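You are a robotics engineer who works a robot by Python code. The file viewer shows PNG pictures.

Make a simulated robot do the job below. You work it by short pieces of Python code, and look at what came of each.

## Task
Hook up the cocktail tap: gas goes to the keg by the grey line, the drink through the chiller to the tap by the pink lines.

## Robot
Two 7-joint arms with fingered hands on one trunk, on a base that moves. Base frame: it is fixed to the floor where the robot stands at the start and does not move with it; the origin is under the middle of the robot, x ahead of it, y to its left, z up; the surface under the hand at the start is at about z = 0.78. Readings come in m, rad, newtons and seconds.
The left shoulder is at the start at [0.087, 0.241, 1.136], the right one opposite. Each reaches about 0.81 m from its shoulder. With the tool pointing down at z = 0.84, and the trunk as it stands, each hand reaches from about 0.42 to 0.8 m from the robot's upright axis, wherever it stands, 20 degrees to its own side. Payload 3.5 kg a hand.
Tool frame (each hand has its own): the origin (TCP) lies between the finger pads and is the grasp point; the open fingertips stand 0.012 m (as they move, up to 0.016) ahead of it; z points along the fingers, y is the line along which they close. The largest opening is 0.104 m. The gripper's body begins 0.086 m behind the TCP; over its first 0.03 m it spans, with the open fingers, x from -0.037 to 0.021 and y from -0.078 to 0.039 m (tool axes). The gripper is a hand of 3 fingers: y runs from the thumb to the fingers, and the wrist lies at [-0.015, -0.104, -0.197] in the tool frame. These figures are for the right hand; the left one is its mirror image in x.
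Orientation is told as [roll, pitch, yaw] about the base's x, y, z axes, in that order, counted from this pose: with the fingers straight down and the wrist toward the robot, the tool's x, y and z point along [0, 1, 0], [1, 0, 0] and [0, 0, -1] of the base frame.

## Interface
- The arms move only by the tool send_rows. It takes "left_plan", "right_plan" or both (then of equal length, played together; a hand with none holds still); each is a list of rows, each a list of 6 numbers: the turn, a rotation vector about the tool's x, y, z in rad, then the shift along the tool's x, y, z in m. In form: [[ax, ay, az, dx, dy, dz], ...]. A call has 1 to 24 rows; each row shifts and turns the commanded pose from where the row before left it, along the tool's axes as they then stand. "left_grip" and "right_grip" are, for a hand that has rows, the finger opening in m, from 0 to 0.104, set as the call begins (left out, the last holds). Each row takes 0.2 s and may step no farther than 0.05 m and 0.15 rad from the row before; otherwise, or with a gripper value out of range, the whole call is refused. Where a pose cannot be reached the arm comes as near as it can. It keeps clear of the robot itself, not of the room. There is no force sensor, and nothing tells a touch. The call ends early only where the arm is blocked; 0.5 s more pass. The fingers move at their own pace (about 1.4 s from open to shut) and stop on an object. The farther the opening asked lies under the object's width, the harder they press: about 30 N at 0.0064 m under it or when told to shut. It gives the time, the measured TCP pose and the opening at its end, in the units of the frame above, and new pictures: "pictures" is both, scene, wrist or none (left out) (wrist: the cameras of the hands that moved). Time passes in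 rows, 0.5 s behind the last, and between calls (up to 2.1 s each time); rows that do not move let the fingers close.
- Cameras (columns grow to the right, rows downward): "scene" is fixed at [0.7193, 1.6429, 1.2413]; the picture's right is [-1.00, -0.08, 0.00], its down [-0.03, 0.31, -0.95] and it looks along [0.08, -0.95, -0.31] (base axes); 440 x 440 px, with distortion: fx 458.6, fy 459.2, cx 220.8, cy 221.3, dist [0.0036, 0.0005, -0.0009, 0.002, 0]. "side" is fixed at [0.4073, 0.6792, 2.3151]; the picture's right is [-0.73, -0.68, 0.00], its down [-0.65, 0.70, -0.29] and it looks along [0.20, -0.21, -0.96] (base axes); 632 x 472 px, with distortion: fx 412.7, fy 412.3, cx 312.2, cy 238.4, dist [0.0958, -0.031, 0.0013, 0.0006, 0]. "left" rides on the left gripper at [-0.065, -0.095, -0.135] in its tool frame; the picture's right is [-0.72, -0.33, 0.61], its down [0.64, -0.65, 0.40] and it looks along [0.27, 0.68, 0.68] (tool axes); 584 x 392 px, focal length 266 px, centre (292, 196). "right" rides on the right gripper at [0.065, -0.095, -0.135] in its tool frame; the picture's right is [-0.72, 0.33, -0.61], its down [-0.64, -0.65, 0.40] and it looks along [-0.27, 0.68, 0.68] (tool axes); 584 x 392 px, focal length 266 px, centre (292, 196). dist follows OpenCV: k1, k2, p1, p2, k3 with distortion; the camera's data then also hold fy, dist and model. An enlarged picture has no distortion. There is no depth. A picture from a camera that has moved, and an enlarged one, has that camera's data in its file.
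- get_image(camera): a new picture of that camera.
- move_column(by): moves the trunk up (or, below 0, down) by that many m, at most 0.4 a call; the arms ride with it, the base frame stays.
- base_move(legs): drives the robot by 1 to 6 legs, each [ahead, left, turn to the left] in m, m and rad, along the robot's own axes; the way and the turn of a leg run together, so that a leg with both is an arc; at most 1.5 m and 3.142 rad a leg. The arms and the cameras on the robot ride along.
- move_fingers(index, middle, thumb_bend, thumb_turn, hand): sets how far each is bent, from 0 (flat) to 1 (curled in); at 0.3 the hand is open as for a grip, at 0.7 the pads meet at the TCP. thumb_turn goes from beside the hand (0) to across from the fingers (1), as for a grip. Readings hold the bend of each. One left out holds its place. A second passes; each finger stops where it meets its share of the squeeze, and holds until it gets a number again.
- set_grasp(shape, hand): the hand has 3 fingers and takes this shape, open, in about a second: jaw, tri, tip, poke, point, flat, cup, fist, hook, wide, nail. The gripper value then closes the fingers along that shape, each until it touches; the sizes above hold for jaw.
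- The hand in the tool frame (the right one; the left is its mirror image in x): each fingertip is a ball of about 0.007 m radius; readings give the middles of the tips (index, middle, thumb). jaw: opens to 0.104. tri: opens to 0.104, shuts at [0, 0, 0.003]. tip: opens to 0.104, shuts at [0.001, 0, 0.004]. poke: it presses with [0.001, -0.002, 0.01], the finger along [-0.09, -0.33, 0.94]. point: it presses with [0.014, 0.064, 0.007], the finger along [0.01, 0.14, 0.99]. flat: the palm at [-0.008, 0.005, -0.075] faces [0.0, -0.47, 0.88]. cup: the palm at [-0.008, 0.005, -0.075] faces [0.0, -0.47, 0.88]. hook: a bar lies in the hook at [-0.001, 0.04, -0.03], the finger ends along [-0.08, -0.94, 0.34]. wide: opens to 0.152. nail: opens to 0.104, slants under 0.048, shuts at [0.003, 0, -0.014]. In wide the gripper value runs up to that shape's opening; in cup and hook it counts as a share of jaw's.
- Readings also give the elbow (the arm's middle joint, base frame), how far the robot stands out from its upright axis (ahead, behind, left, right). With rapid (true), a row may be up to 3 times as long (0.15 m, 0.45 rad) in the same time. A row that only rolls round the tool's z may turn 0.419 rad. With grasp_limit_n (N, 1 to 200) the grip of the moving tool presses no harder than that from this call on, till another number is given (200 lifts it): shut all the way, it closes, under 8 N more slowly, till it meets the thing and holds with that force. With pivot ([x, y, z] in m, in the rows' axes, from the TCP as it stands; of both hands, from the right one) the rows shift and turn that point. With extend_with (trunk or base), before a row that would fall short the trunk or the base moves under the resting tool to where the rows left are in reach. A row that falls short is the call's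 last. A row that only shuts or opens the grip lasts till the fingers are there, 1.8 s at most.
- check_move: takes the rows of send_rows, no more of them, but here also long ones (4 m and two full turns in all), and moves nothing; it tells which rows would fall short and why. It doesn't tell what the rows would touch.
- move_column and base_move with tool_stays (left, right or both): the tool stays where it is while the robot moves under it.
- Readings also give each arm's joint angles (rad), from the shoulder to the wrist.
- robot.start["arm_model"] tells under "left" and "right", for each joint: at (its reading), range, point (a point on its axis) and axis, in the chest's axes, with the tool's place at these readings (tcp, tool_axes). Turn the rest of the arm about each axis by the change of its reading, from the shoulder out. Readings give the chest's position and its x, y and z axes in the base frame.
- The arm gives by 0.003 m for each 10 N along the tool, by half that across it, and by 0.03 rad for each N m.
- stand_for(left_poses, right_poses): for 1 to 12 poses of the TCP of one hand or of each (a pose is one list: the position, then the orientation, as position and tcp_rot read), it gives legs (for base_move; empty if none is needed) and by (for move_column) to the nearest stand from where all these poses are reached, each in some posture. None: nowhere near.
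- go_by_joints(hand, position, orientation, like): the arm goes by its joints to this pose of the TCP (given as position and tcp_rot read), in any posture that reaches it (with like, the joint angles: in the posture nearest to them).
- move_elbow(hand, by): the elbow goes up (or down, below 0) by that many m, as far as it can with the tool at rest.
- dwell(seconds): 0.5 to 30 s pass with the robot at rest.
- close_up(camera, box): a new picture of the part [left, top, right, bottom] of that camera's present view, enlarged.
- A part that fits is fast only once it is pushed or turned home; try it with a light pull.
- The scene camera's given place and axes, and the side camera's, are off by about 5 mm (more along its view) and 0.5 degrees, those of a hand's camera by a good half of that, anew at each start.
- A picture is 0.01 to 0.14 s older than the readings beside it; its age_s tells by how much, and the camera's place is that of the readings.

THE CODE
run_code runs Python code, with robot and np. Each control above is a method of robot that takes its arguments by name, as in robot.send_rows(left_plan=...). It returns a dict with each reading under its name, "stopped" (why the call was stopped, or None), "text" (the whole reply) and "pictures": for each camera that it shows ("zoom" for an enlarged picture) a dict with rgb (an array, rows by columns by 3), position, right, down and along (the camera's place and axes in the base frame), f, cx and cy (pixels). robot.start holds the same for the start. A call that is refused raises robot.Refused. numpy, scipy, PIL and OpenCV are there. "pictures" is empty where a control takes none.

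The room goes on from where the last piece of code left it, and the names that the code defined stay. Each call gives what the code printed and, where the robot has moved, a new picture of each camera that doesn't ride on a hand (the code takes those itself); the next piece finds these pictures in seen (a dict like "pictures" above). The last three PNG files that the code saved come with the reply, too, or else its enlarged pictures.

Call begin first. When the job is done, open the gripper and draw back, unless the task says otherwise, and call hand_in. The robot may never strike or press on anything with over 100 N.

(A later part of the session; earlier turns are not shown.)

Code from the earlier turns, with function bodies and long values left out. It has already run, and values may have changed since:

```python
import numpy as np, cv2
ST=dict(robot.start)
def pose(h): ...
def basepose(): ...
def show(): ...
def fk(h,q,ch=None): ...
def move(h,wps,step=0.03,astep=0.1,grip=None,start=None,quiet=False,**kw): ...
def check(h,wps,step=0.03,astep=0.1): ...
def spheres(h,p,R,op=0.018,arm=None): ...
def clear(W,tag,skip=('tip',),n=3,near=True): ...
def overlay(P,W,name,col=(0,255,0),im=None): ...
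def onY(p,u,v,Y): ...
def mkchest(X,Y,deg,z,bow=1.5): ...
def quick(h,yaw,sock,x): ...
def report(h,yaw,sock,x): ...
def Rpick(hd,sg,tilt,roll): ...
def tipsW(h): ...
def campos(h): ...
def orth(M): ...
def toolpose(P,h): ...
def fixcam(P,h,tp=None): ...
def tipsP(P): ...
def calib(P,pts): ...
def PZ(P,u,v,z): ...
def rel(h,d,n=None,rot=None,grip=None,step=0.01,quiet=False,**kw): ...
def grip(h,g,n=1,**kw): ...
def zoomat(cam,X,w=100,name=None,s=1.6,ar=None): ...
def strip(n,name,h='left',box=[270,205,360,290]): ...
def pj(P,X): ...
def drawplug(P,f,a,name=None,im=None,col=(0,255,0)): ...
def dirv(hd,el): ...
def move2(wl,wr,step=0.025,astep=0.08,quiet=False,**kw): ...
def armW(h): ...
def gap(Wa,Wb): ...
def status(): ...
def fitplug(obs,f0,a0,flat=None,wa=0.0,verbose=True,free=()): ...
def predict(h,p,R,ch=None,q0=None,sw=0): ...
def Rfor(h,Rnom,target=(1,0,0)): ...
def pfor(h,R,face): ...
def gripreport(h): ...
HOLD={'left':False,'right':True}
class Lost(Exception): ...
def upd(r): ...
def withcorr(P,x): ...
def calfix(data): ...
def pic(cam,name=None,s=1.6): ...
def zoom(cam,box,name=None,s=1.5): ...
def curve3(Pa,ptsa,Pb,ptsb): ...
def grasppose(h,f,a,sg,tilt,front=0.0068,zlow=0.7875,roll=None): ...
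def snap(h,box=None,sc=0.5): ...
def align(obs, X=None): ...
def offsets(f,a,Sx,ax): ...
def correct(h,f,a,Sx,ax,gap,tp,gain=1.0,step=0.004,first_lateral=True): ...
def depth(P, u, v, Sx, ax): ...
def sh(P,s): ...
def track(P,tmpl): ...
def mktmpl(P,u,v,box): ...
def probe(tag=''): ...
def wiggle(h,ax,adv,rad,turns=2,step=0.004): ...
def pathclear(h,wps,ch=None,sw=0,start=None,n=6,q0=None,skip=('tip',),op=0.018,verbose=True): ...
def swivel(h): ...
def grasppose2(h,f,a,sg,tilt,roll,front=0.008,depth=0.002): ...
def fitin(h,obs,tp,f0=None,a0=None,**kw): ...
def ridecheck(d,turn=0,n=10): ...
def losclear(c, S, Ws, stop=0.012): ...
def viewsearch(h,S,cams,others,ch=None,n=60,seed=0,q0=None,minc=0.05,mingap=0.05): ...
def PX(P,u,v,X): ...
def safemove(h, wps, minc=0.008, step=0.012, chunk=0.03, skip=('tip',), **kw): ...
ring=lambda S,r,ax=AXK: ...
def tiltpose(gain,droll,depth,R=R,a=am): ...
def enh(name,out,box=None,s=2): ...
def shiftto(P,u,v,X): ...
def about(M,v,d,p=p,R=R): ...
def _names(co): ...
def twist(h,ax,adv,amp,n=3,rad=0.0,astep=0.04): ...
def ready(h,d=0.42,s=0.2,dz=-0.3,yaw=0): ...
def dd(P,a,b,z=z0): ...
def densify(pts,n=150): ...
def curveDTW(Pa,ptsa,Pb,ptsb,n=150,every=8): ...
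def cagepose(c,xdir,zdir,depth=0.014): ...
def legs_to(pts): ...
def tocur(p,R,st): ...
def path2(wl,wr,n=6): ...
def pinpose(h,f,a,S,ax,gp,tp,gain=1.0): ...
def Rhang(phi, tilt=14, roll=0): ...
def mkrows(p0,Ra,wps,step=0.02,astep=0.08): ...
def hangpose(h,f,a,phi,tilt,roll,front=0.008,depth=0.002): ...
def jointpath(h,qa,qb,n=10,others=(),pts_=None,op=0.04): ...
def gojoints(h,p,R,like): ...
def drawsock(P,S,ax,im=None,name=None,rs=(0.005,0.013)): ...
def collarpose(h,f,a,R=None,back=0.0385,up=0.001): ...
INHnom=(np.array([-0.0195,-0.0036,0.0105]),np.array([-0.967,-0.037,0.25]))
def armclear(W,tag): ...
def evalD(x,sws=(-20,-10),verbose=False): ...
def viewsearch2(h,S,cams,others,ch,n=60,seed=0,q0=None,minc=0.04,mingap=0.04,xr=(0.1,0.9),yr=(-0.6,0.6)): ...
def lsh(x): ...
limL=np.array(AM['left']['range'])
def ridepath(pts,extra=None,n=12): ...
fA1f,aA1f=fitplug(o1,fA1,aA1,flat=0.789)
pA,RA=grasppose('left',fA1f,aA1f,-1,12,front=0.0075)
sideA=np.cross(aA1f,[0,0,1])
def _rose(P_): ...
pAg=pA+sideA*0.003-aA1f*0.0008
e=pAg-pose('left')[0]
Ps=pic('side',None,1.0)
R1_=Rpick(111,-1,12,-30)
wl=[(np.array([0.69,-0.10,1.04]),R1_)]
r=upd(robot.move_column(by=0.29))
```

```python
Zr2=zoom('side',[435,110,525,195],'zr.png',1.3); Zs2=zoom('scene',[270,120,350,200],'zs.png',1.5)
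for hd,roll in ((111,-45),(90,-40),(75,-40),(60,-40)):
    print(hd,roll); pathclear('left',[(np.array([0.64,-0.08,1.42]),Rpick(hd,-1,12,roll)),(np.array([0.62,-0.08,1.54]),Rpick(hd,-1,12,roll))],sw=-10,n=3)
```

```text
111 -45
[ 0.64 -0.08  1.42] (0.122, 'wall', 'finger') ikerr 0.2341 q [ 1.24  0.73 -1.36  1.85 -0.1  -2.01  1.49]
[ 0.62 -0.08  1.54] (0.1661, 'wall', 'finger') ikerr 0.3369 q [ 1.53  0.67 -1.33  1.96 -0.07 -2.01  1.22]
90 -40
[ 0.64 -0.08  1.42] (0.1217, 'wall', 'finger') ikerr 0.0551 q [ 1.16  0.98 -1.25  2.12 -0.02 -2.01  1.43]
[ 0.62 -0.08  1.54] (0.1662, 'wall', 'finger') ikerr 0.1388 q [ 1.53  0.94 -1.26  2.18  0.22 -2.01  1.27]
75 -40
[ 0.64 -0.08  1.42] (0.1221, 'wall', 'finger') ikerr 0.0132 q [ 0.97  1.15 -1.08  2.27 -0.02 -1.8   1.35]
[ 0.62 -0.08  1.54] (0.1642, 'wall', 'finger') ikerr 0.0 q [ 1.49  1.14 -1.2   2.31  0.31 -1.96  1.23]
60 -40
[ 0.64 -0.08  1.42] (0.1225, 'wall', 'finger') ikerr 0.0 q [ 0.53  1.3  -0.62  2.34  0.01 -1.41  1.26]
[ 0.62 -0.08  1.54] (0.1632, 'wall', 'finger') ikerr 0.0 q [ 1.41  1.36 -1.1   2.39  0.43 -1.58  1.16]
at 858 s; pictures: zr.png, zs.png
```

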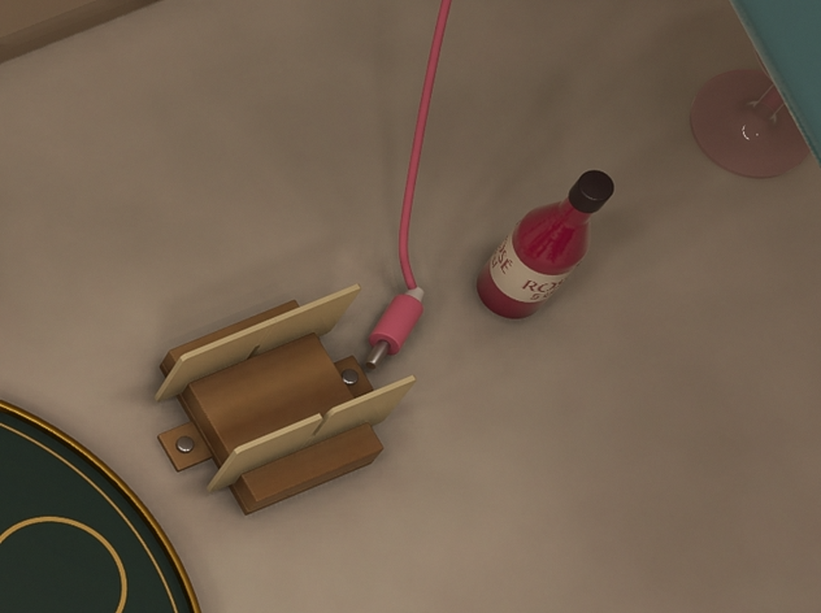

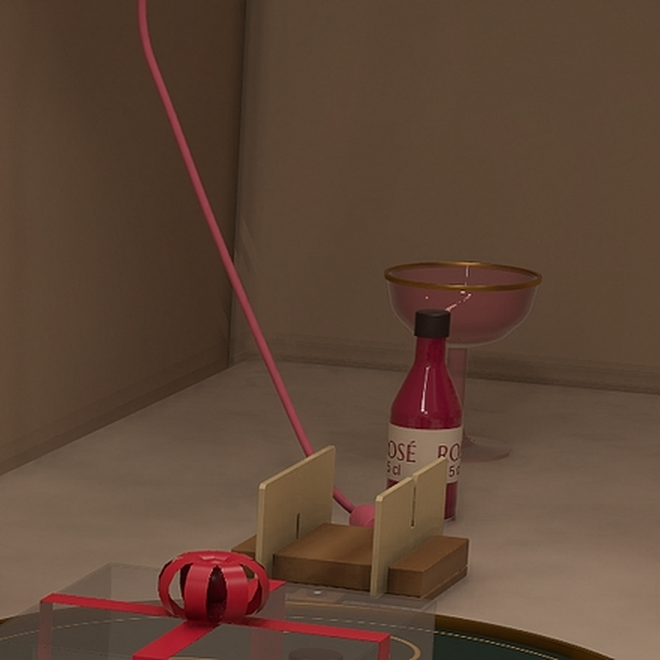

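```python
print(PZ(Zr2,418,292,0.789),PZ(Zr2,373,364,0.789))
R2_=Rpick(70,-1,12,-38)
wl=[(np.array([0.635,-0.075,1.34]),R2_),(np.array([0.632,-0.07,1.44]),R2_)]
check('left',wl); move('left',wl[:1],step=0.015,astep=0.07); move('left',wl[1:],step=0.008); status(); print(ST['left_fingertips'])
Za=zoom('left',[230,195,410,320],'za.png',1.5); Pl=pic('left','l.png',1.5); Zs2=zoom('scene',[270,120,350,200],'zs.png',1.5)
```

```text
[ 0.5968 -0.1579  0.789 ] [ 0.5674 -0.1125  0.789 ]
every row is in reach
left fingertips at the last pose, as now bent (base frame): [[0.551, -0.335, 1.443], [0.561, -0.322, 1.446], [0.54, -0.314, 1.428]]
left at [ 0.6351 -0.0757  1.3417] err mm [-0.1  0.7 -1.7] rot err 0.23 open 0.0095 q [ 1.33  1.22 -1.78  2.23 -0.06 -1.64  1.71]
left at [ 0.6318 -0.0693  1.4388] err mm [ 0.2 -0.7  1.2] rot err 0.32 open 0.0095 q [ 1.51  1.3  -1.62  2.35  0.17 -1.69  1.5 ]
L [(0.1645, 'wall', 'finger'), (0.5229, 'wallR', 'cam')] R [(0.1311, 'wallR', 'elbow'), (0.4372, 'giftR', 'finger')] arms gap 0.326
[[-0.0066, 0.0102, 0.0038], [0.0115, 0.0113, 0.0041], [0.0044, -0.0183, 0.0018]]
at 865 s; pictures: scene, side, za.png, l.png, zs.png
```

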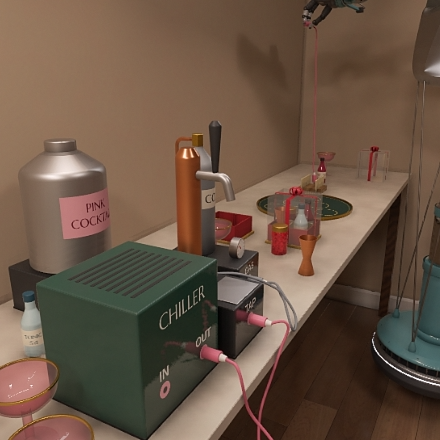

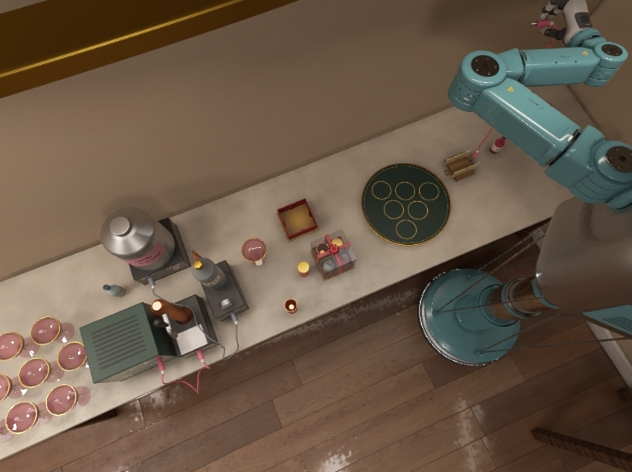

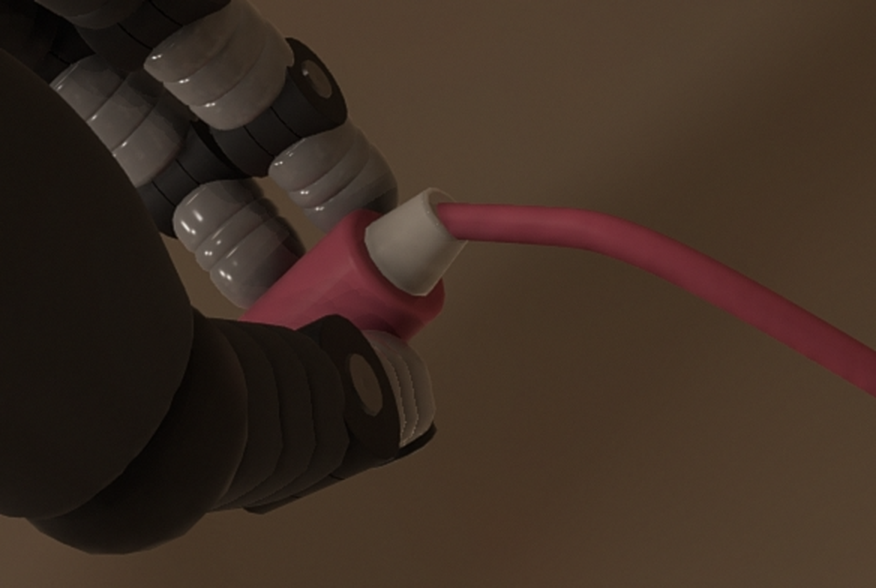

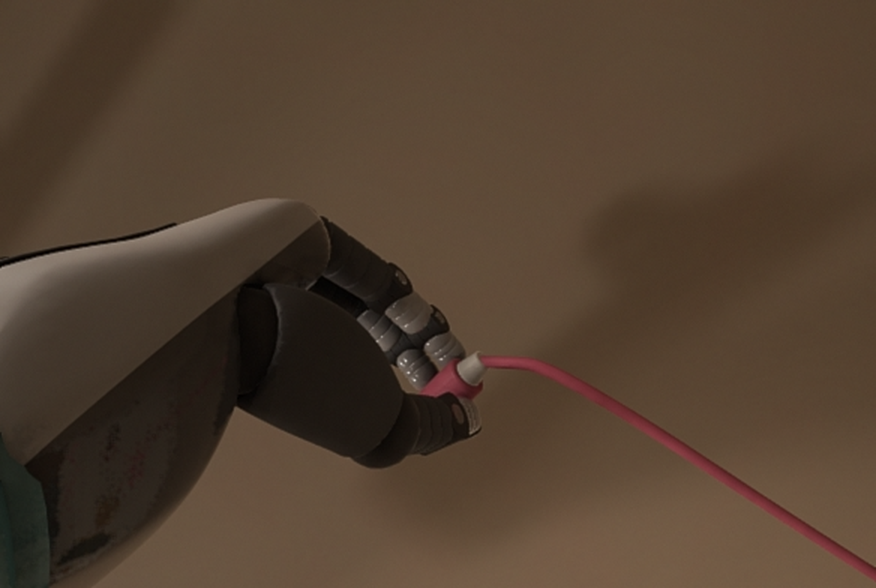

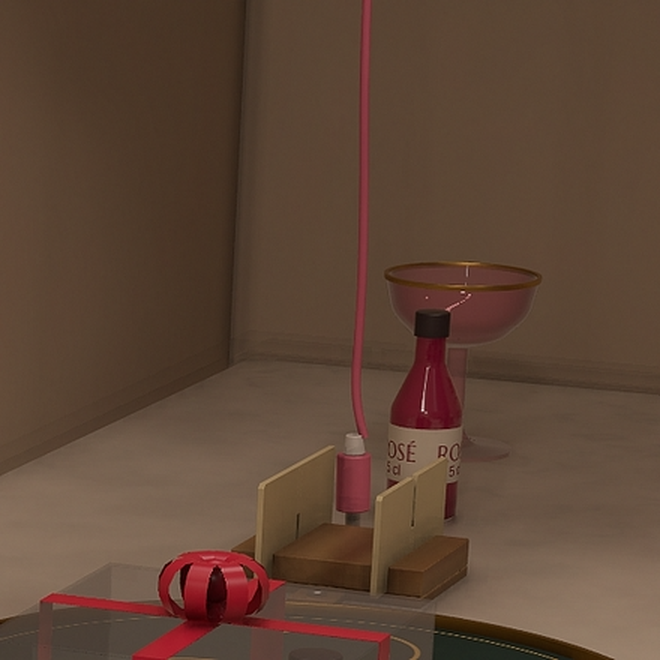

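```python
wl=[(np.array([0.625,-0.06,1.56]),Rpick(70,-1,12,-45))]
check('left',wl); move('left',wl,step=0.012); print(ST['left_fingertips'])
Za=zoom('left',[230,195,410,320],'za.png',1.5); Pl=pic('left','l.png',1.5)
for z in (1.33,1.38):
    ch=mkchest(-0.17,0.10,-15,z,bow=3)
    for hd in (70,50):
        ql,el,Wl,tl=predict('left',np.array([0.375,0.09,1.56]),Rpick(hd,-1,12,-45),ch,[1.5,1.0,-1.2,2,0.3,-1.5,1.2],-18); print('L',z,hd,ql.round(2),round(el,4))
    for phi in (35,48,60):
        p_,R_,app_=hangpose('right',np.array([0.36,0.04,0.92]),np.array([0,0,-1.]),phi,17,-4,depth=0.002)
        q,err,W,tag=predict('right',p_,R_,ch,[.5,.2,-1.2,1.0,1.4,.6,.65],-30); print('R',z,phi,q.round(2),round(err,4),clear(W,tag,n=2))
```

```text
every row is in reach
left fingertips at the last pose, as now bent (base frame): [[0.548, -0.322, 1.564], [0.559, -0.309, 1.567], [0.539, -0.303, 1.546]]
left at [ 0.6249 -0.0594  1.5613] err mm [ 0.1 -0.6 -1.3] rot err 0.29 open 0.0105 q [ 1.72  1.32 -1.44  2.4   0.33 -1.77  1.3 ]
[[-0.0064, 0.0088, 0.0033], [0.0114, 0.0093, 0.0035], [0.0025, -0.0181, 0.0035]]
L 1.33 70 [ 1.98  0.4  -0.95  1.7   0.57 -1.73  0.78] 0.0
L 1.33 50 [ 2.03  0.64 -1.04  1.73  0.95 -1.29  0.68] 0.0
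R 1.33 35 [ 0.75  0.05 -1.58  1.17  2.42  1.09  0.09] 0.0 [(0.1405, 'counter', 'finger'), (0.1499, 'tray', 'finger')]
R 1.33 48 [ 0.73  0.16 -1.49  1.23  2.31  0.78  0.06] 0.0 [(0.1405, 'counter', 'finger'), (0.1474, 'tray', 'finger')]
R 1.33 60 [ 0.72  0.23 -1.39  1.2   2.16  0.46  0.11] 0.0 [(0.1405, 'counter', 'finger'), (0.1449, 'tray', 'finger')]
L 1.38 70 [ 1.86  0.45 -0.97  1.86  0.51 -1.75  0.85] 0.0
L 1.38 50 [ 1.9   0.7  -1.03  1.89  0.86 -1.29  0.76] 0.0
R 1.38 35 [ 0.7  -0.06 -1.61  0.87  2.29  0.99  0.29] 0.0 [(0.1405, 'counter', 'finger'), (0.1499, 'tray', 'finger')]
R 1.38 48 [ 0.69  0.06 -1.51  0.95  2.09  0.72  0.32] 0.0 [(0.1405, 'counter', 'finger'), (0.1474, 'tray', 'finger')]
R 1.38 60 [ 0.68  0.11 -1.41  0.91  1.73  0.44  0.55] 0.0 [(0.1405, 'counter', 'finger'), (0.1449, 'tray', 'finger')]
at 870 s; pictures: scene, side, za.png, l.png
```

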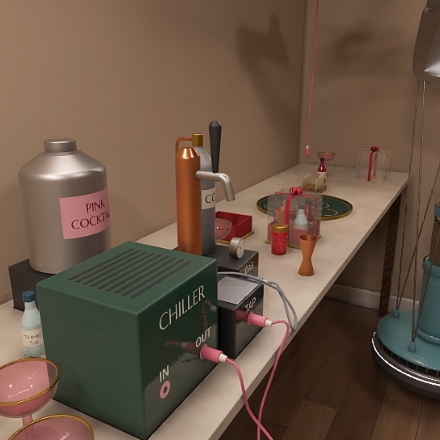

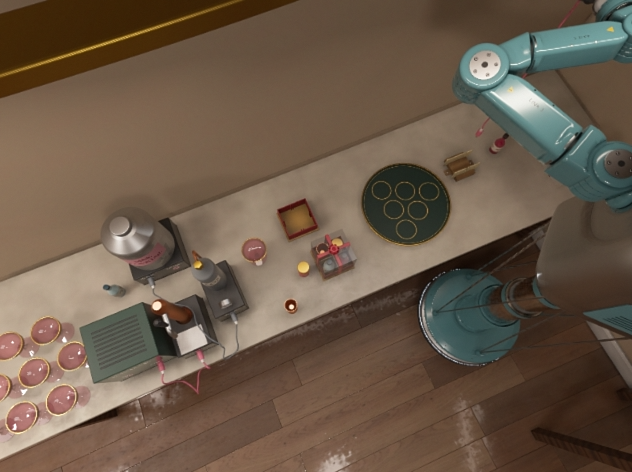

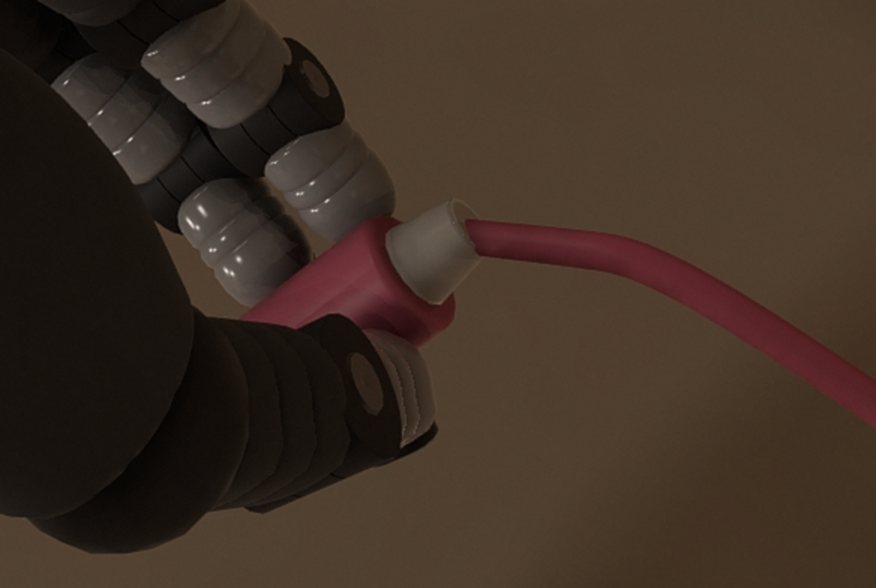

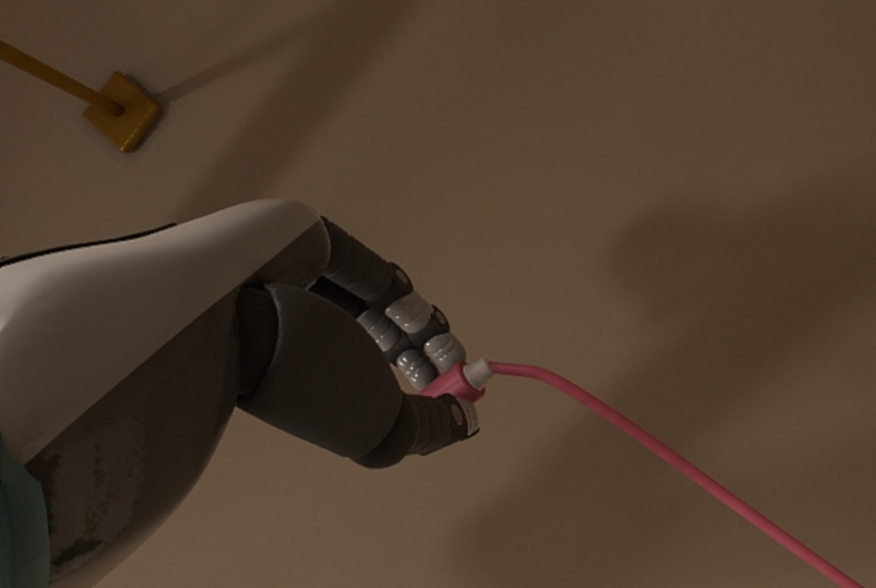

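```python
r=upd(robot.base_move(legs=legs_to([(-0.205,0.02,np.degrees(basepose()[2]))]))); print(r['stopped'])
p0_,R0_=pose('left'); print(p0_)
wl=[(np.array([p0_[0],p0_[1]+0.01,1.44]),R0_),(np.array([p0_[0],p0_[1]+0.10,1.37]),Rpick(70,-1,12,-40)),(np.array([p0_[0]+0.01,p0_[1]+0.17,1.15]),Rpick(70,-1,12,-30))]
t=check('left',wl)
move('left',wl if 'every row' in t else wl[:1],step=0.03); status(); print(ST['left_fingertips'])
Za=zoom('left',[230,195,410,320],'za.png',1.5); Pl=pic('left','l.png',1.5); Zs2=zoom('scene',[270,100,390,220],'zs.png',1.5)
```

```text
None
[ 0.4086 -0.0316  1.5591]
every row is in reach
left fingertips at the last pose, as now bent (base frame): [[0.443, -0.055, 1.152], [0.453, -0.042, 1.155], [0.43, -0.033, 1.14]]
Traceback (most recent call last):
  File "code248", line 5, in <module>
    move('left',wl if 'every row' in t else wl[:1],step=0.03); status(); print(ST['left_fingertips'])
    ~~~~^^^^^^^^^^^^^^^^^^^^^^^^^^^^^^^^^^^^^^^^^^^^^^^^^^^^^
  File "code8", line 33, in move
    r=upd(robot.send_rows(**a,**kw))
  File "code41", line 8, in upd
    HOLD[h]=False; raise Lost(h+' lost its plug, opening %s'%ST[h+'_opening'])
                   ^^^^^^^^^^^^^^^^^^^^^^^^^^^^^^^^^^^^^^^^^^^^^^^^^^^^^^^^^^^
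Lost: left lost its plug, opening 0.0
at 876 s; pictures: scene, side
```

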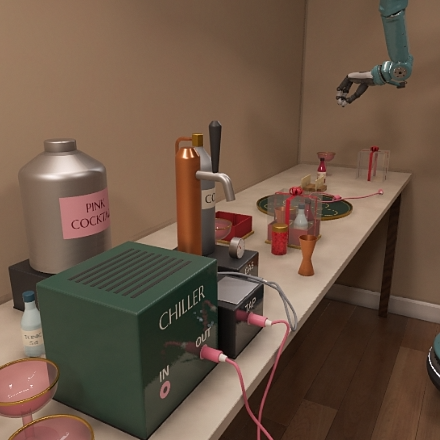

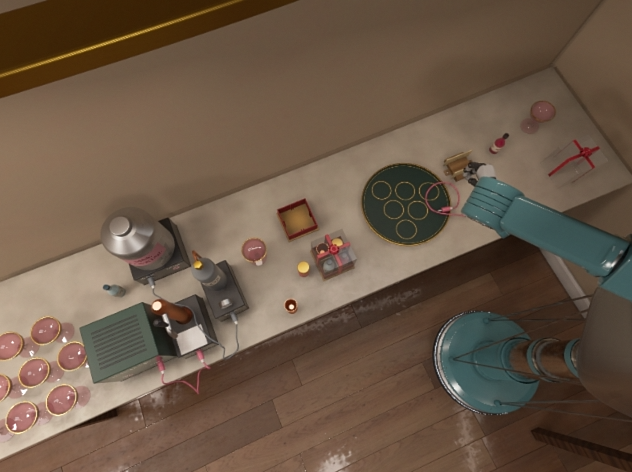

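```python
show()
wl=[ready('left',0.42,0.35,-0.3,yaw=20)]; print(wl[0][0]); check('left',wl)
Pl=pic('left','l.png',1.5); Zs2=zoom('scene',[290,150,400,240],'zs.png',1.5); Zr2=zoom('side',[400,140,540,245],'zr.png',1.4)
```

```text
t 876.4 base [ -0.2005   0.0229 -47.7208] chest [-0.1994  0.0201  1.5603] travel [-0.653, 0.101]
left [0.4166 0.1412 1.1514] rpy [ 11.9 -30.4 -19.6] open 0.0 elbow [0.2393 0.3254 1.5062] q [ 0.95  1.41 -2.09  1.94 -0.5  -1.3   2.3 ]
right [ 0.0057 -0.3981  1.357 ] rpy [ -0.3  -0.2 -27.8] open 0.0298 elbow [-0.3306 -0.4153  1.4045] q [ 0.87  0.57 -0.74  2.11  0.74 -1.68  0.65]
[ 0.341  -0.0524  1.2603]
every row is in reach
left fingertips at the last pose, as now bent (base frame): [[0.286, -0.196, 1.255], [0.299, -0.184, 1.255], [0.286, -0.186, 1.256]]
at 876 s; pictures: scene, side, l.png, zs.png, zr.png
```

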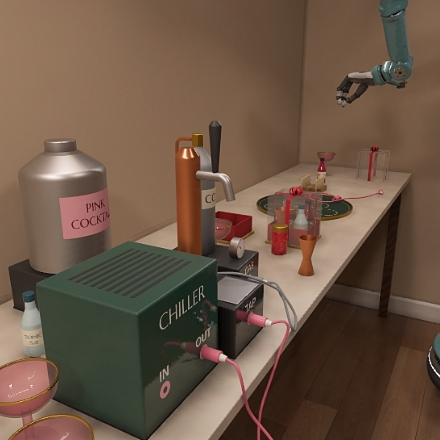

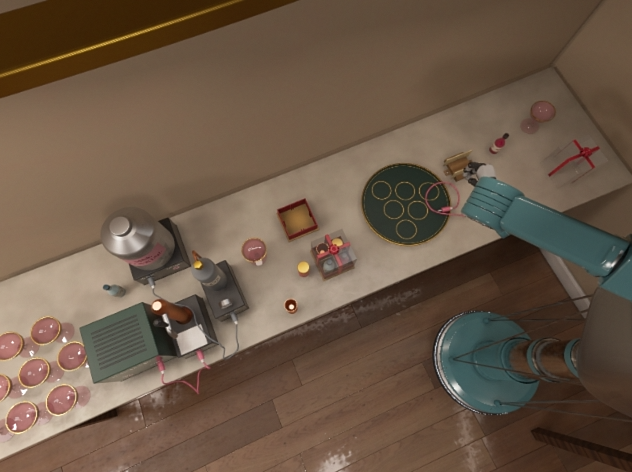

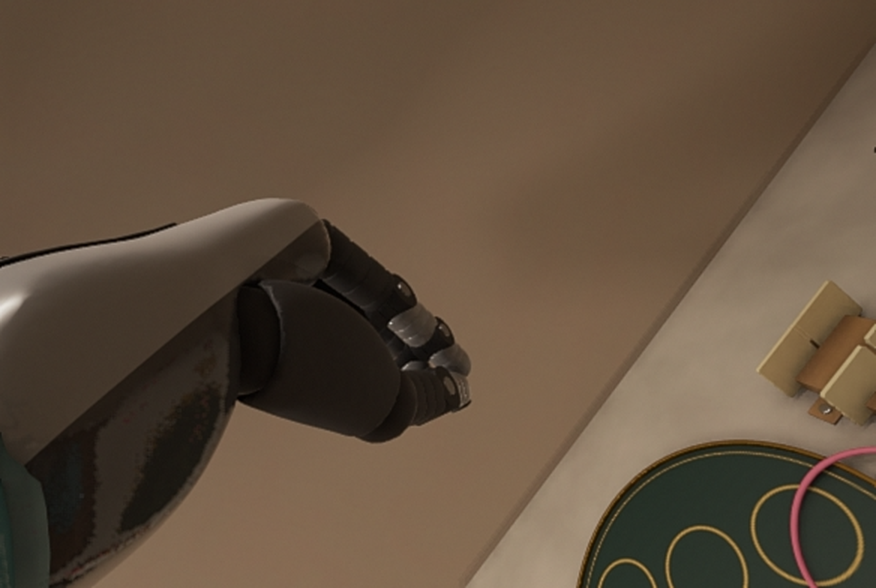

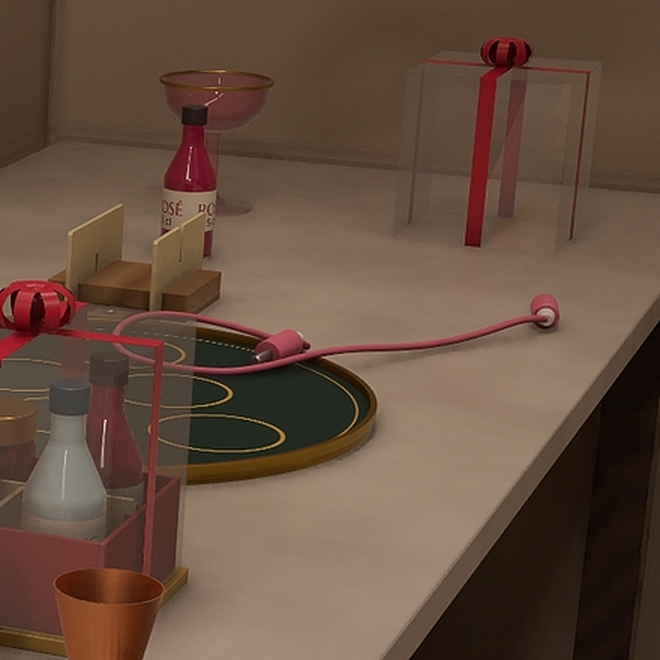

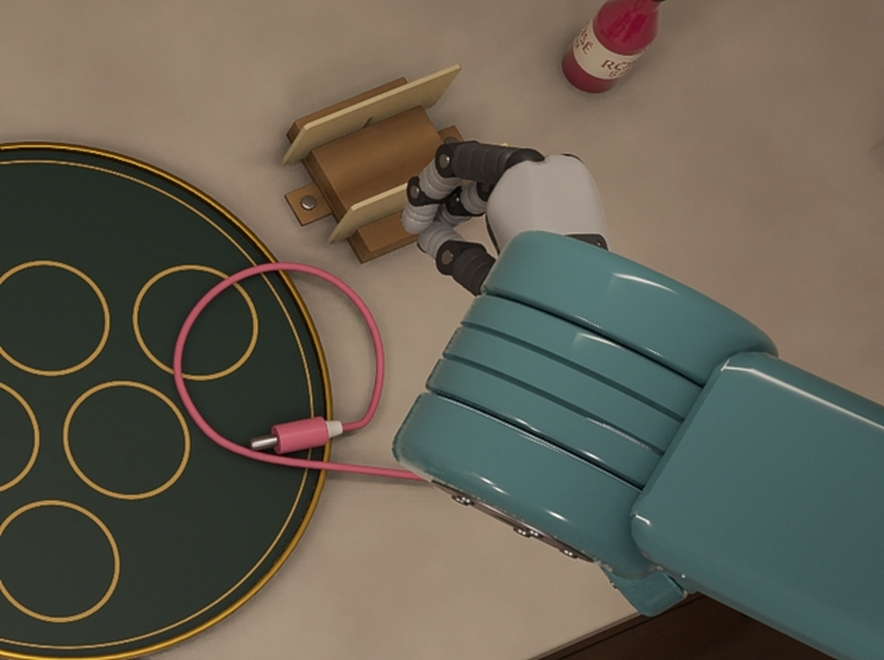

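```python
wl=[ready('left',0.46,0.22,-0.25,yaw=-10)]; wr=[ready('right',0.46,0.2,-0.25,yaw=10)]
path2(wl,wr,n=2); check('left',wl); check('right',wr)
move2(wl,wr,step=0.03,left_grip=0.05,grasp_limit_n=8)
route=[(-0.2,0.04,0)]
if ridepath(route)>0.04:
    r=upd(robot.base_move(legs=legs_to(route))); print(r['stopped']); r=upd(robot.move_column(by=-0.29)); print(r['stopped']); show(); status()
Zr2=zoom('side',[400,150,540,255],'zr.png',1.4); Pr=pic('right','r.png',1.5)
```

```text
0.5 sep 0.556 gap 0.371 err 0.0 0.0 [(0.4215, 'jig', 'finger')] [(0.1401, 'wallR', 'elbow')]
1.0 sep 0.42 gap 0.288 err 0.0 0.0 [(0.4284, 'giftR', 'finger')] [(0.1456, 'wallR', 'elbow')]
every row is in reach
left fingertips at the last pose, as now bent (base frame): [[0.172, -0.271, 1.305], [0.189, -0.268, 1.305], [0.177, -0.263, 1.306]]
every row is in reach
right fingertips at the last pose, as now bent (base frame): [[-0.207, -0.412, 1.306], [-0.222, -0.42, 1.306], [-0.234, -0.375, 1.307]]
t 879.6 base [ -0.2005   0.0229 -47.7208] chest [-0.1998  0.0207  1.5547] travel [-0.653, 0.101]
left [ 0.2745 -0.1718  1.3097] rpy [ -0.1   0.6 -58.1] open 0.048 elbow [0.2928 0.1884 1.5549] q [ 1.62  1.   -1.79  2.07  0.94 -1.04  1.09]
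right [-0.0403 -0.4519  1.3119] rpy [  0.   -0.2 -37.9] open 0.0298 elbow [-0.3841 -0.4102  1.3911] q [ 0.72  0.73 -0.67  2.1   0.67 -1.56  0.69]
[-0.2   0.04  0.  ] {'left': (0.4251, 'giftR', 'tip'), 'right': (0.147, 'wallR', 'elbow')}
None
None
t 886.7 base [-0.1955  0.0351  1.0952] chest [-0.1685  0.0365  1.2657] travel [-0.359, 0.395]
left [0.259  0.2664 1.0204] rpy [-0.1  0.2 -9.2] open 0.048 elbow [0.0016 0.5269 1.1786] q [ 1.08  1.01 -1.06  2.2   0.83 -1.34  0.92]
right [ 0.2629 -0.1547  1.0224] rpy [ 0.  -0.3 11. ] open 0.0298 elbow [ 0.0133 -0.381   1.0751] q [ 0.67  0.69 -0.53  2.22  0.62 -1.67  0.66]
L [(0.2244, 'tray', 'finger'), (0.233, 'counter', 'finger')] R [(0.1956, 'wallR', 'elbow'), (0.2353, 'counter', 'finger')] arms gap 0.29
at 887 s; pictures: scene, side, zr.png, r.png
```

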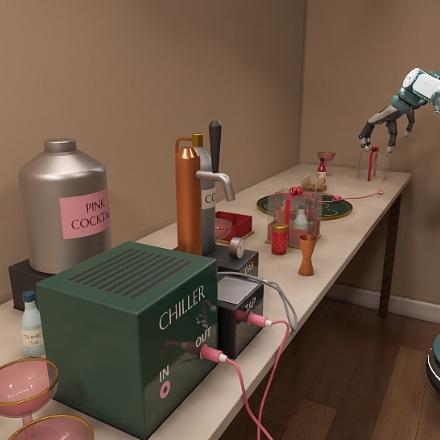

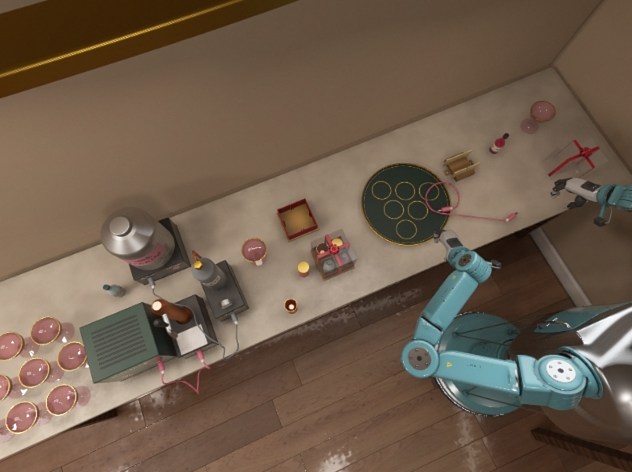

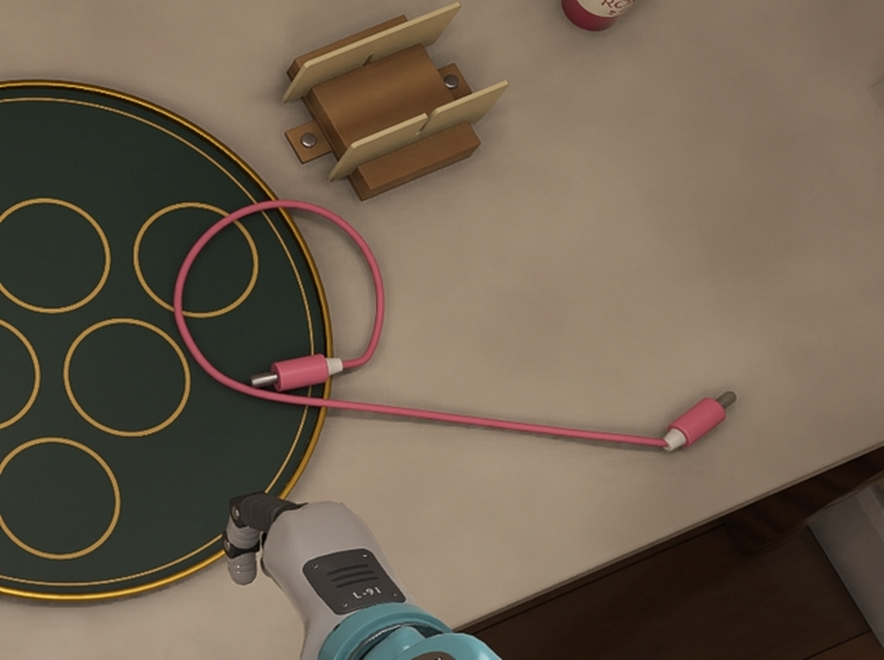

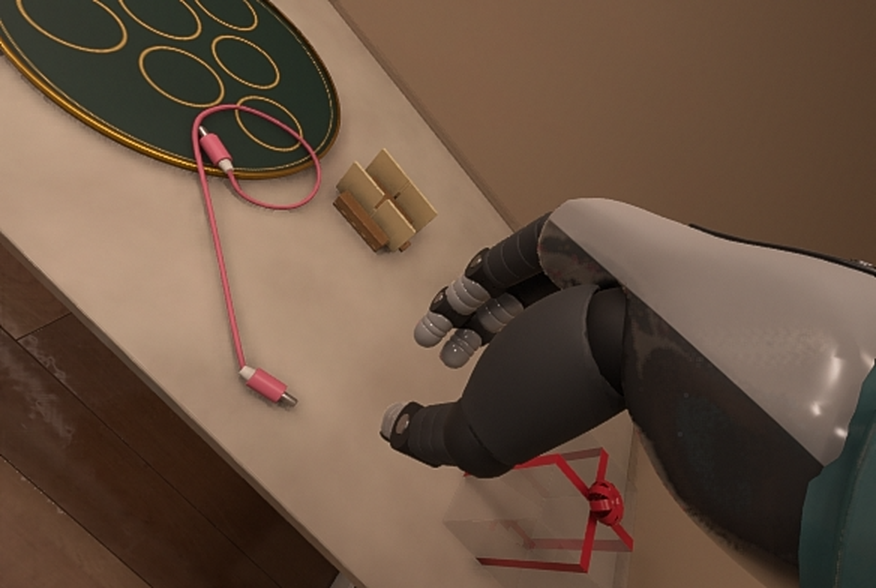

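```python
fq=PZ(Pr,283,396,0.789); cq=PZ(Pr,243,371,0.789); aq=(fq-cq)/np.linalg.norm(fq-cq); print(fq,cq,np.degrees(np.arctan2(aq[1],aq[0])))
pB,RB=grasppose('right',fq,aq,1,12,front=0.0075)
wr=[(pB+[-0.0,0.03,0.12],RB)]; check('right',wr+[(pB,RB)]); pathclear('right',wr+[(pB,RB)],sw=-18)
move('right',wr,step=0.025,grip=0.034,grasp_limit_n=10)
Za=zoomat('right',fq-aq*0.015,110,'za.png',1.5)
move('right',[(pB+[0.035,0.015,0.05],RB)],step=0.02); status()
Zb=zoomat('right',fq-aq*0.015,130,'zb.png',1.5)
```

```text
[ 0.3075 -0.1362  0.789 ] [ 0.2978 -0.0964  0.789 ] -76.22853637207918
roll -4.0 tips z [0.7875 0.7907 0.788 ] along [-0.0238 -0.0075 -0.0189]
every row is in reach
right fingertips at the last pose, as now bent (base frame): [[0.249, -0.23, 0.786], [0.246, -0.246, 0.79], [0.204, -0.227, 0.786]]
[ 0.303 -0.088  0.912] (0.1244, 'counter', 'finger') ikerr 0.0 q [ 1.02  0.61 -1.37  1.91  0.31 -1.38  1.03]
[ 0.303 -0.118  0.792] (0.0044, 'counter', 'finger') ikerr 0.0 q [ 0.8   0.59 -1.38  1.63  0.09 -1.06  1.07]
right at [ 0.3002 -0.0879  0.9103] err mm [2.6 0.2 1.2] rot err 0.26 open 0.0335 q [ 0.64  0.45 -0.88  1.91  0.12 -1.46  0.65]
right at [ 0.3395 -0.1015  0.841 ] err mm [-1.8 -1.2  0.5] rot err 0.2 open 0.0335 q [ 0.62  0.41 -0.89  1.61  0.08 -1.18  0.63]
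L [(0.2239, 'tray', 'finger'), (0.2325, 'counter', 'finger')] R [(0.054, 'counter', 'finger'), (0.1224, 'jig', 'finger')] arms gap 0.281
at 890 s; pictures: scene, side, za.png, zb.png
```

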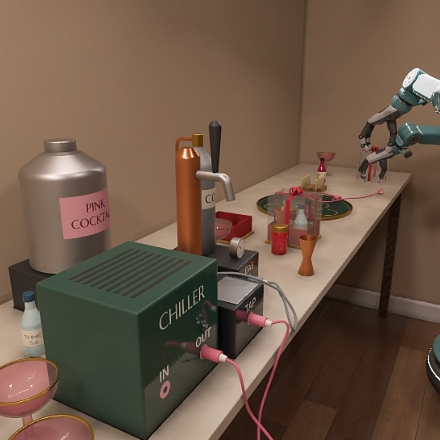

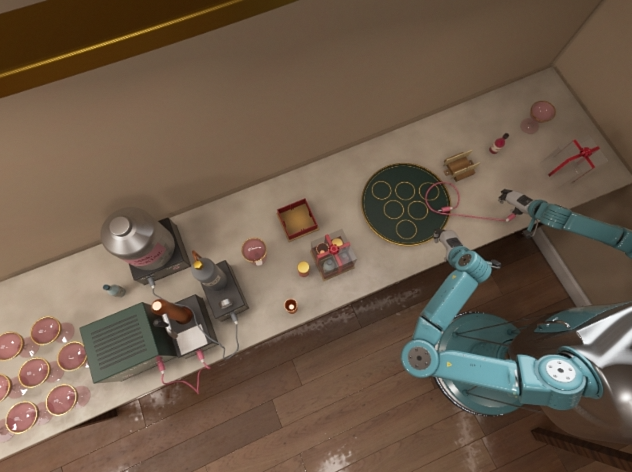

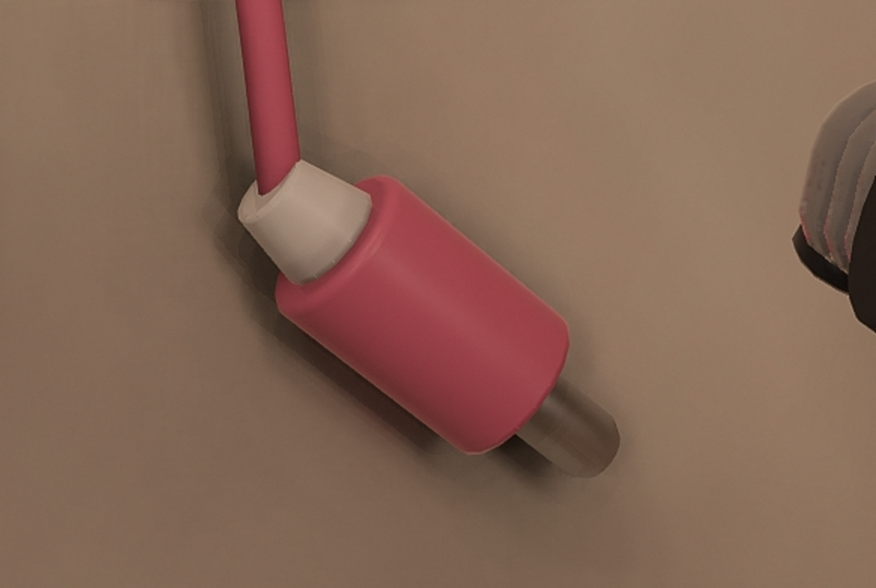

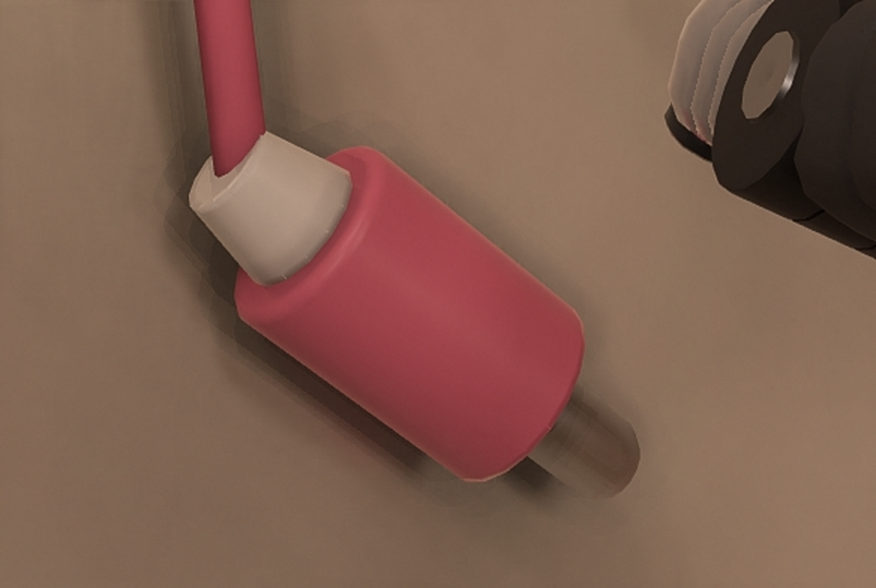

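```python
o1=[(Za,'b',400,183),(Za,'b',480,248),(Za,'b',560,315),(Za,'b',282,314),(Za,'b',370,384),(Za,'b',458,449),(Za,'fc',568,340),(Za,'fc',545,402),(Za,'fc',485,452),(Za,-0.040,269,190),(Za,'p',562,378),(Za,'p',608,415),(Za,'p',517,436),(Za,'p',570,472),
(Zb,'b',380,152),(Zb,'b',480,233),(Zb,'b',572,308),(Zb,'b',243,321),(Zb,'b',350,400),(Zb,'b',455,474),(Zb,'fc',584,340),(Zb,'fc',556,423),(Zb,'fc',485,480),(Zb,-0.040,228,171)]
fB,aB=fitplug(o1,fq,aq); fB,aB=fitplug(o1,fq,aq,flat=0.789)
pB,RB=grasppose('right',fB,aB,1,10,front=0.0075)
RH=Rpick(-80,1,-15,-4); pH=np.array([0.37,-0.10,1.10]); qH,e_,WH,tH=predict('right',pH,RH,None,None,-30); print(qH.round(2),e_)
colH=pH+RH@(INHnom[0]-0.04*INHnom[1]); print(colH,-RH@INHnom[1])
cgp=colH+[0.0,0.05,-0.065]; tan=np.array([0.05,0.35,-0.93]); tan/=np.linalg.norm(tan); out=[]
for sgn in (1,-1):
  for psi in range(-90,31,15):
    for pit in (0,15,30):
      z=dirv(np.radians(psi),np.radians(-pit)); 
      if abs(z@tan)>0.4: continue
      p_,R_=cagepose(cgp,tan*sgn,z,depth=0.016)
      for q0 in ([1.08,1.0,-1.06,2.2,0.83,-1.34,0.92],[1.0,0.5,-1.1,2.0,0.0,-1.0,2.3]):
        q,err,W,tag=predict('left',p_,R_,None,q0,-25)
        if err<0.002:
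            W,tag=spheres('left',p_,R_,op=0.05,arm=fk('left',q)[2:])
            out.append((round(gap(W,WH),3),sgn,psi,pit,q.round(2),round(float(np.minimum(q-limL[:,0],limL[:,1]-q).min()),2),clear(W,tag,n=1)[0])); break
for o in out: print(o)
```

```text
face [ 0.3054 -0.1372  0.7879] axis [ 0.2103 -0.9763  0.0505] heading -77.8 elev 2.9 rms mm 0.25 shift []
face [ 0.3047 -0.1362  0.789 ] axis [ 0.2293 -0.9734  0.0005] heading -76.7 elev 0.0 rms mm 0.25 shift []
roll -3.5 tips z [0.7875 0.7902 0.7881] along [-0.0239 -0.0075 -0.0189]
[ 1.19  0.68 -0.87  1.78  0.96 -1.31  0.8 ] 1.6711597502197742e-06
[ 0.3644 -0.082   1.1043] [-0.1484  0.8566  0.4931]
(np.float64(0.051), 1, -90, 0, array([ 0.95,  0.32, -1.29,  1.29,  0.84,  0.19,  1.61]), 0.72, (0.1983, 'tray', 'wrist'))
(np.float64(0.055), 1, -90, 15, array([ 1.01,  0.36, -1.26,  1.43,  0.61, -0.14,  1.74]), 0.76, (0.2082, 'jig', 'finger'))
(np.float64(0.059), 1, -90, 30, array([ 1.08,  0.35, -1.25,  1.5 ,  0.69, -0.46,  1.57]), 0.76, (0.2068, 'jig', 'finger'))
(np.float64(0.058), 1, -75, 15, array([ 0.98,  0.35, -1.34,  1.55, -0.43, -0.46,  2.71]), 0.29, (0.2112, 'jig', 'finger'))
(np.float64(0.062), 1, -75, 30, array([ 1.05,  0.34, -1.31,  1.62,  0.08, -0.66,  2.14]), 0.74, (0.2097, 'jig', 'finger'))
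(np.float64(0.062), 1, -60, 15, array([ 0.98,  0.27, -1.43,  1.59, -0.59, -0.84,  2.8 ]), 0.2, (0.215, 'jig', 'finger'))
(np.float64(0.066), 1, -60, 30, array([ 1.05,  0.27, -1.39,  1.66, -0.19, -0.96,  2.38]), 0.63, (0.2126, 'jig', 'finger'))
(np.float64(0.066), 1, -45, 15, array([ 1.  ,  0.15, -1.51,  1.53, -0.63, -1.2 ,  2.81]), 0.19, (0.2184, 'counter', 'wrist'))
(np.float64(0.07), 1, -45, 30, array([ 1.07,  0.15, -1.46,  1.61, -0.31, -1.27,  2.48]), 0.52, (0.2161, 'jig', 'finger'))
(np.float64(0.066), 1, -30, 15, array([ 1.02, -0.01, -1.57,  1.39, -0.63, -1.49,  2.82]), 0.18, (0.217, 'counter', 'wrist'))
(np.float64(0.066), 1, -30, 30, array([ 1.08, -0.  , -1.51,  1.48, -0.36, -1.54,  2.54]), 0.4, (0.2203, 'jig', 'finger'))
(np.float64(0.063), 1, -15, 15, array([ 1.03, -0.21, -1.6 ,  1.13, -0.58, -1.71,  2.85]), 0.15, (0.2136, 'counter', 'wrist'))
(np.float64(0.05), -1, -60, 0, array([ 1.17,  0.16, -1.21,  0.82, -0.62,  1.08, -0.27]), 0.57, (0.1826, 'tray', 'cam'))
(np.float64(0.054), -1, -60, 15, array([ 1.24,  0.15, -1.2 ,  0.86, -0.86,  1.11,  0.1 ]), 0.55, (0.2156, 'tray', 'cam'))
(np.float64(0.059), -1, -60, 30, array([ 1.34,  0.06, -1.2 ,  0.74,  2.1 , -1.25, -2.78]), 0.22, (0.2252, 'jig', 'thumb'))
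(np.float64(0.05), -1, -45, 0, array([ 1.08,  0.32, -1.22,  1.25, -0.81,  0.59, -0.05]), 0.72, (0.1903, 'tray', 'cam'))
(np.float64(0.053), -1, -45, 15, array([ 1.17,  0.29, -1.21,  1.25, -1.15,  0.73,  0.46]), 0.69, (0.2233, 'tray', 'cam'))
(np.float64(0.057), -1, -45, 30, array([ 1.27,  0.2 , -1.2 ,  1.13,  1.85, -0.96, -2.4 ]), 0.6, (0.2283, 'jig', 'thumb'))
(np.float64(0.05), -1, -30, 0, array([ 1.04,  0.36, -1.26,  1.5 , -1.62,  0.24,  0.76]), 0.77, (0.2013, 'tray', 'cam'))
(np.float64(0.052), -1, -30, 15, array([ 1.13,  0.33, -1.24,  1.48,  1.37, -0.52, -2.02]), 0.73, (0.2282, 'jig', 'finger'))
(np.float64(0.052), -1, -30, 30, array([ 1.23,  0.25, -1.22,  1.36,  1.46, -0.81, -1.92]), 0.65, (0.2273, 'counter', 'finger'))
(np.float64(0.049), -1, -15, 0, array([ 1.03,  0.33, -1.34,  1.62,  0.09, -0.4 , -0.94]), 0.73, (0.2149, 'counter', 'cam'))
(np.float64(0.048), -1, -15, 15, array([ 1.12,  0.31, -1.29,  1.61,  0.64, -0.6 , -1.24]), 0.71, (0.2222, 'jig', 'finger'))
(np.float64(0.048), -1, 0, 0, array([ 1.05,  0.24, -1.42,  1.65, -0.23, -0.76, -0.58]), 0.64, (0.2148, 'counter', 'cam'))
(np.float64(0.042), -1, 0, 15, array([ 1.13,  0.22, -1.35,  1.65,  0.23, -0.84, -0.77]), 0.63, (0.2172, 'jig', 'finger'))
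(np.float64(0.043), -1, 15, 0, array([ 1.07,  0.1 , -1.48,  1.57, -0.35, -1.08, -0.4 ]), 0.5, (0.2133, 'jig', 'finger'))
(np.float64(0.034), -1, 15, 15, array([ 1.14,  0.1 , -1.4 ,  1.6 ,  0.03, -1.11, -0.49]), 0.51, (0.2131, 'jig', 'finger'))
(np.float64(0.037), -1, 30, 0, array([ 1.09, -0.07, -1.53,  1.4 , -0.4 , -1.34, -0.26]), 0.33, (0.2104, 'counter', 'cam'))
at 890 s; pictures: none, as the robot has not moved
```

```python
RH=Rpick(-80,1,2,-4); pH=np.array([0.37,-0.10,1.10])
colH=pH+RH@(INHnom[0]-0.04*INHnom[1]); cgp=colH+[0.0,0.06,-0.07]
zc=dirv(np.radians(-60),np.radians(-28)); pCg,RCg=cagepose(cgp,tan,zc,depth=0.016); preC=pCg-RCg[:,2]*0.11
wl=[(preC+[0,0.05,0.02],RCg)]; pathclear('left',wl,sw=-25); check('left',wl+[(pCg,RCg)]); print(preC)
wr=[(pB+[0,0,0.04],RB)]
path2(wl,wr,n=2)
move2(wl,wr,step=0.025,left_grip=0.055); status()
move('right',[(pB+[0,0,0.012],RB),(pB-[0,0,0.0005],RB)],step=0.006); print(tipsW('right')[:,2])
Z0=zoom('right',[225,200,405,330],'z0.png',1.5)
overlay(Z0,tipsW('right'),'z0.png',im=drawplug(Z0,fB,aB));
```

```text
[0.323 0.1   1.093] (0.2324, 'tray', 'finger') ikerr 0.0 q [ 0.87  0.74 -1.09  2.17 -0.   -0.94  2.18]
every row is in reach
left fingertips at the last pose, as now bent (base frame): [[0.355, -0.19, 1.031], [0.358, -0.182, 1.016], [0.292, -0.186, 1.013]]
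[0.3232 0.0504 1.0728]
0.5 sep 0.368 gap 0.234 err 0.0 0.0 [(0.2521, 'tray', 'finger')] [(0.0492, 'counter', 'finger')]
1.0 sep 0.341 gap 0.21 err 0.0 0.0 [(0.2845, 'tray', 'finger')] [(0.0444, 'counter', 'finger')]
t 893.0 base [-0.1954  0.0351  1.0952] chest [-0.1683  0.0371  1.2648] travel [-0.359, 0.395]
left [0.321  0.1    1.0936] rpy [-61.5 -11.3  24. ] open 0.0543 elbow [-0.0051  0.433   1.0521] q [ 0.62  0.59 -0.78  2.18  0.06 -0.96  1.86]
right [ 0.3023 -0.1182  0.8319] rpy [-9.7 -3.6 13.2] open 0.0335 elbow [-0.0081 -0.3293  1.0235] q [ 0.52  0.52 -0.88  1.76  0.09 -1.18  0.69]
L [(0.2855, 'tray', 'finger'), (0.3001, 'counter', 'finger')] R [(0.0449, 'counter', 'finger'), (0.1559, 'jig', 'finger')] arms gap 0.214
right at [ 0.2977 -0.116   0.7938] err mm [ 2.4 -1.7 -2.8] rot err 0.45 open 0.0337 q [ 0.49  0.48 -0.9   1.65  0.04 -1.08  0.71]
[0.7895 0.7929 0.7881]
at 895 s; pictures: scene, side, z0.png
```

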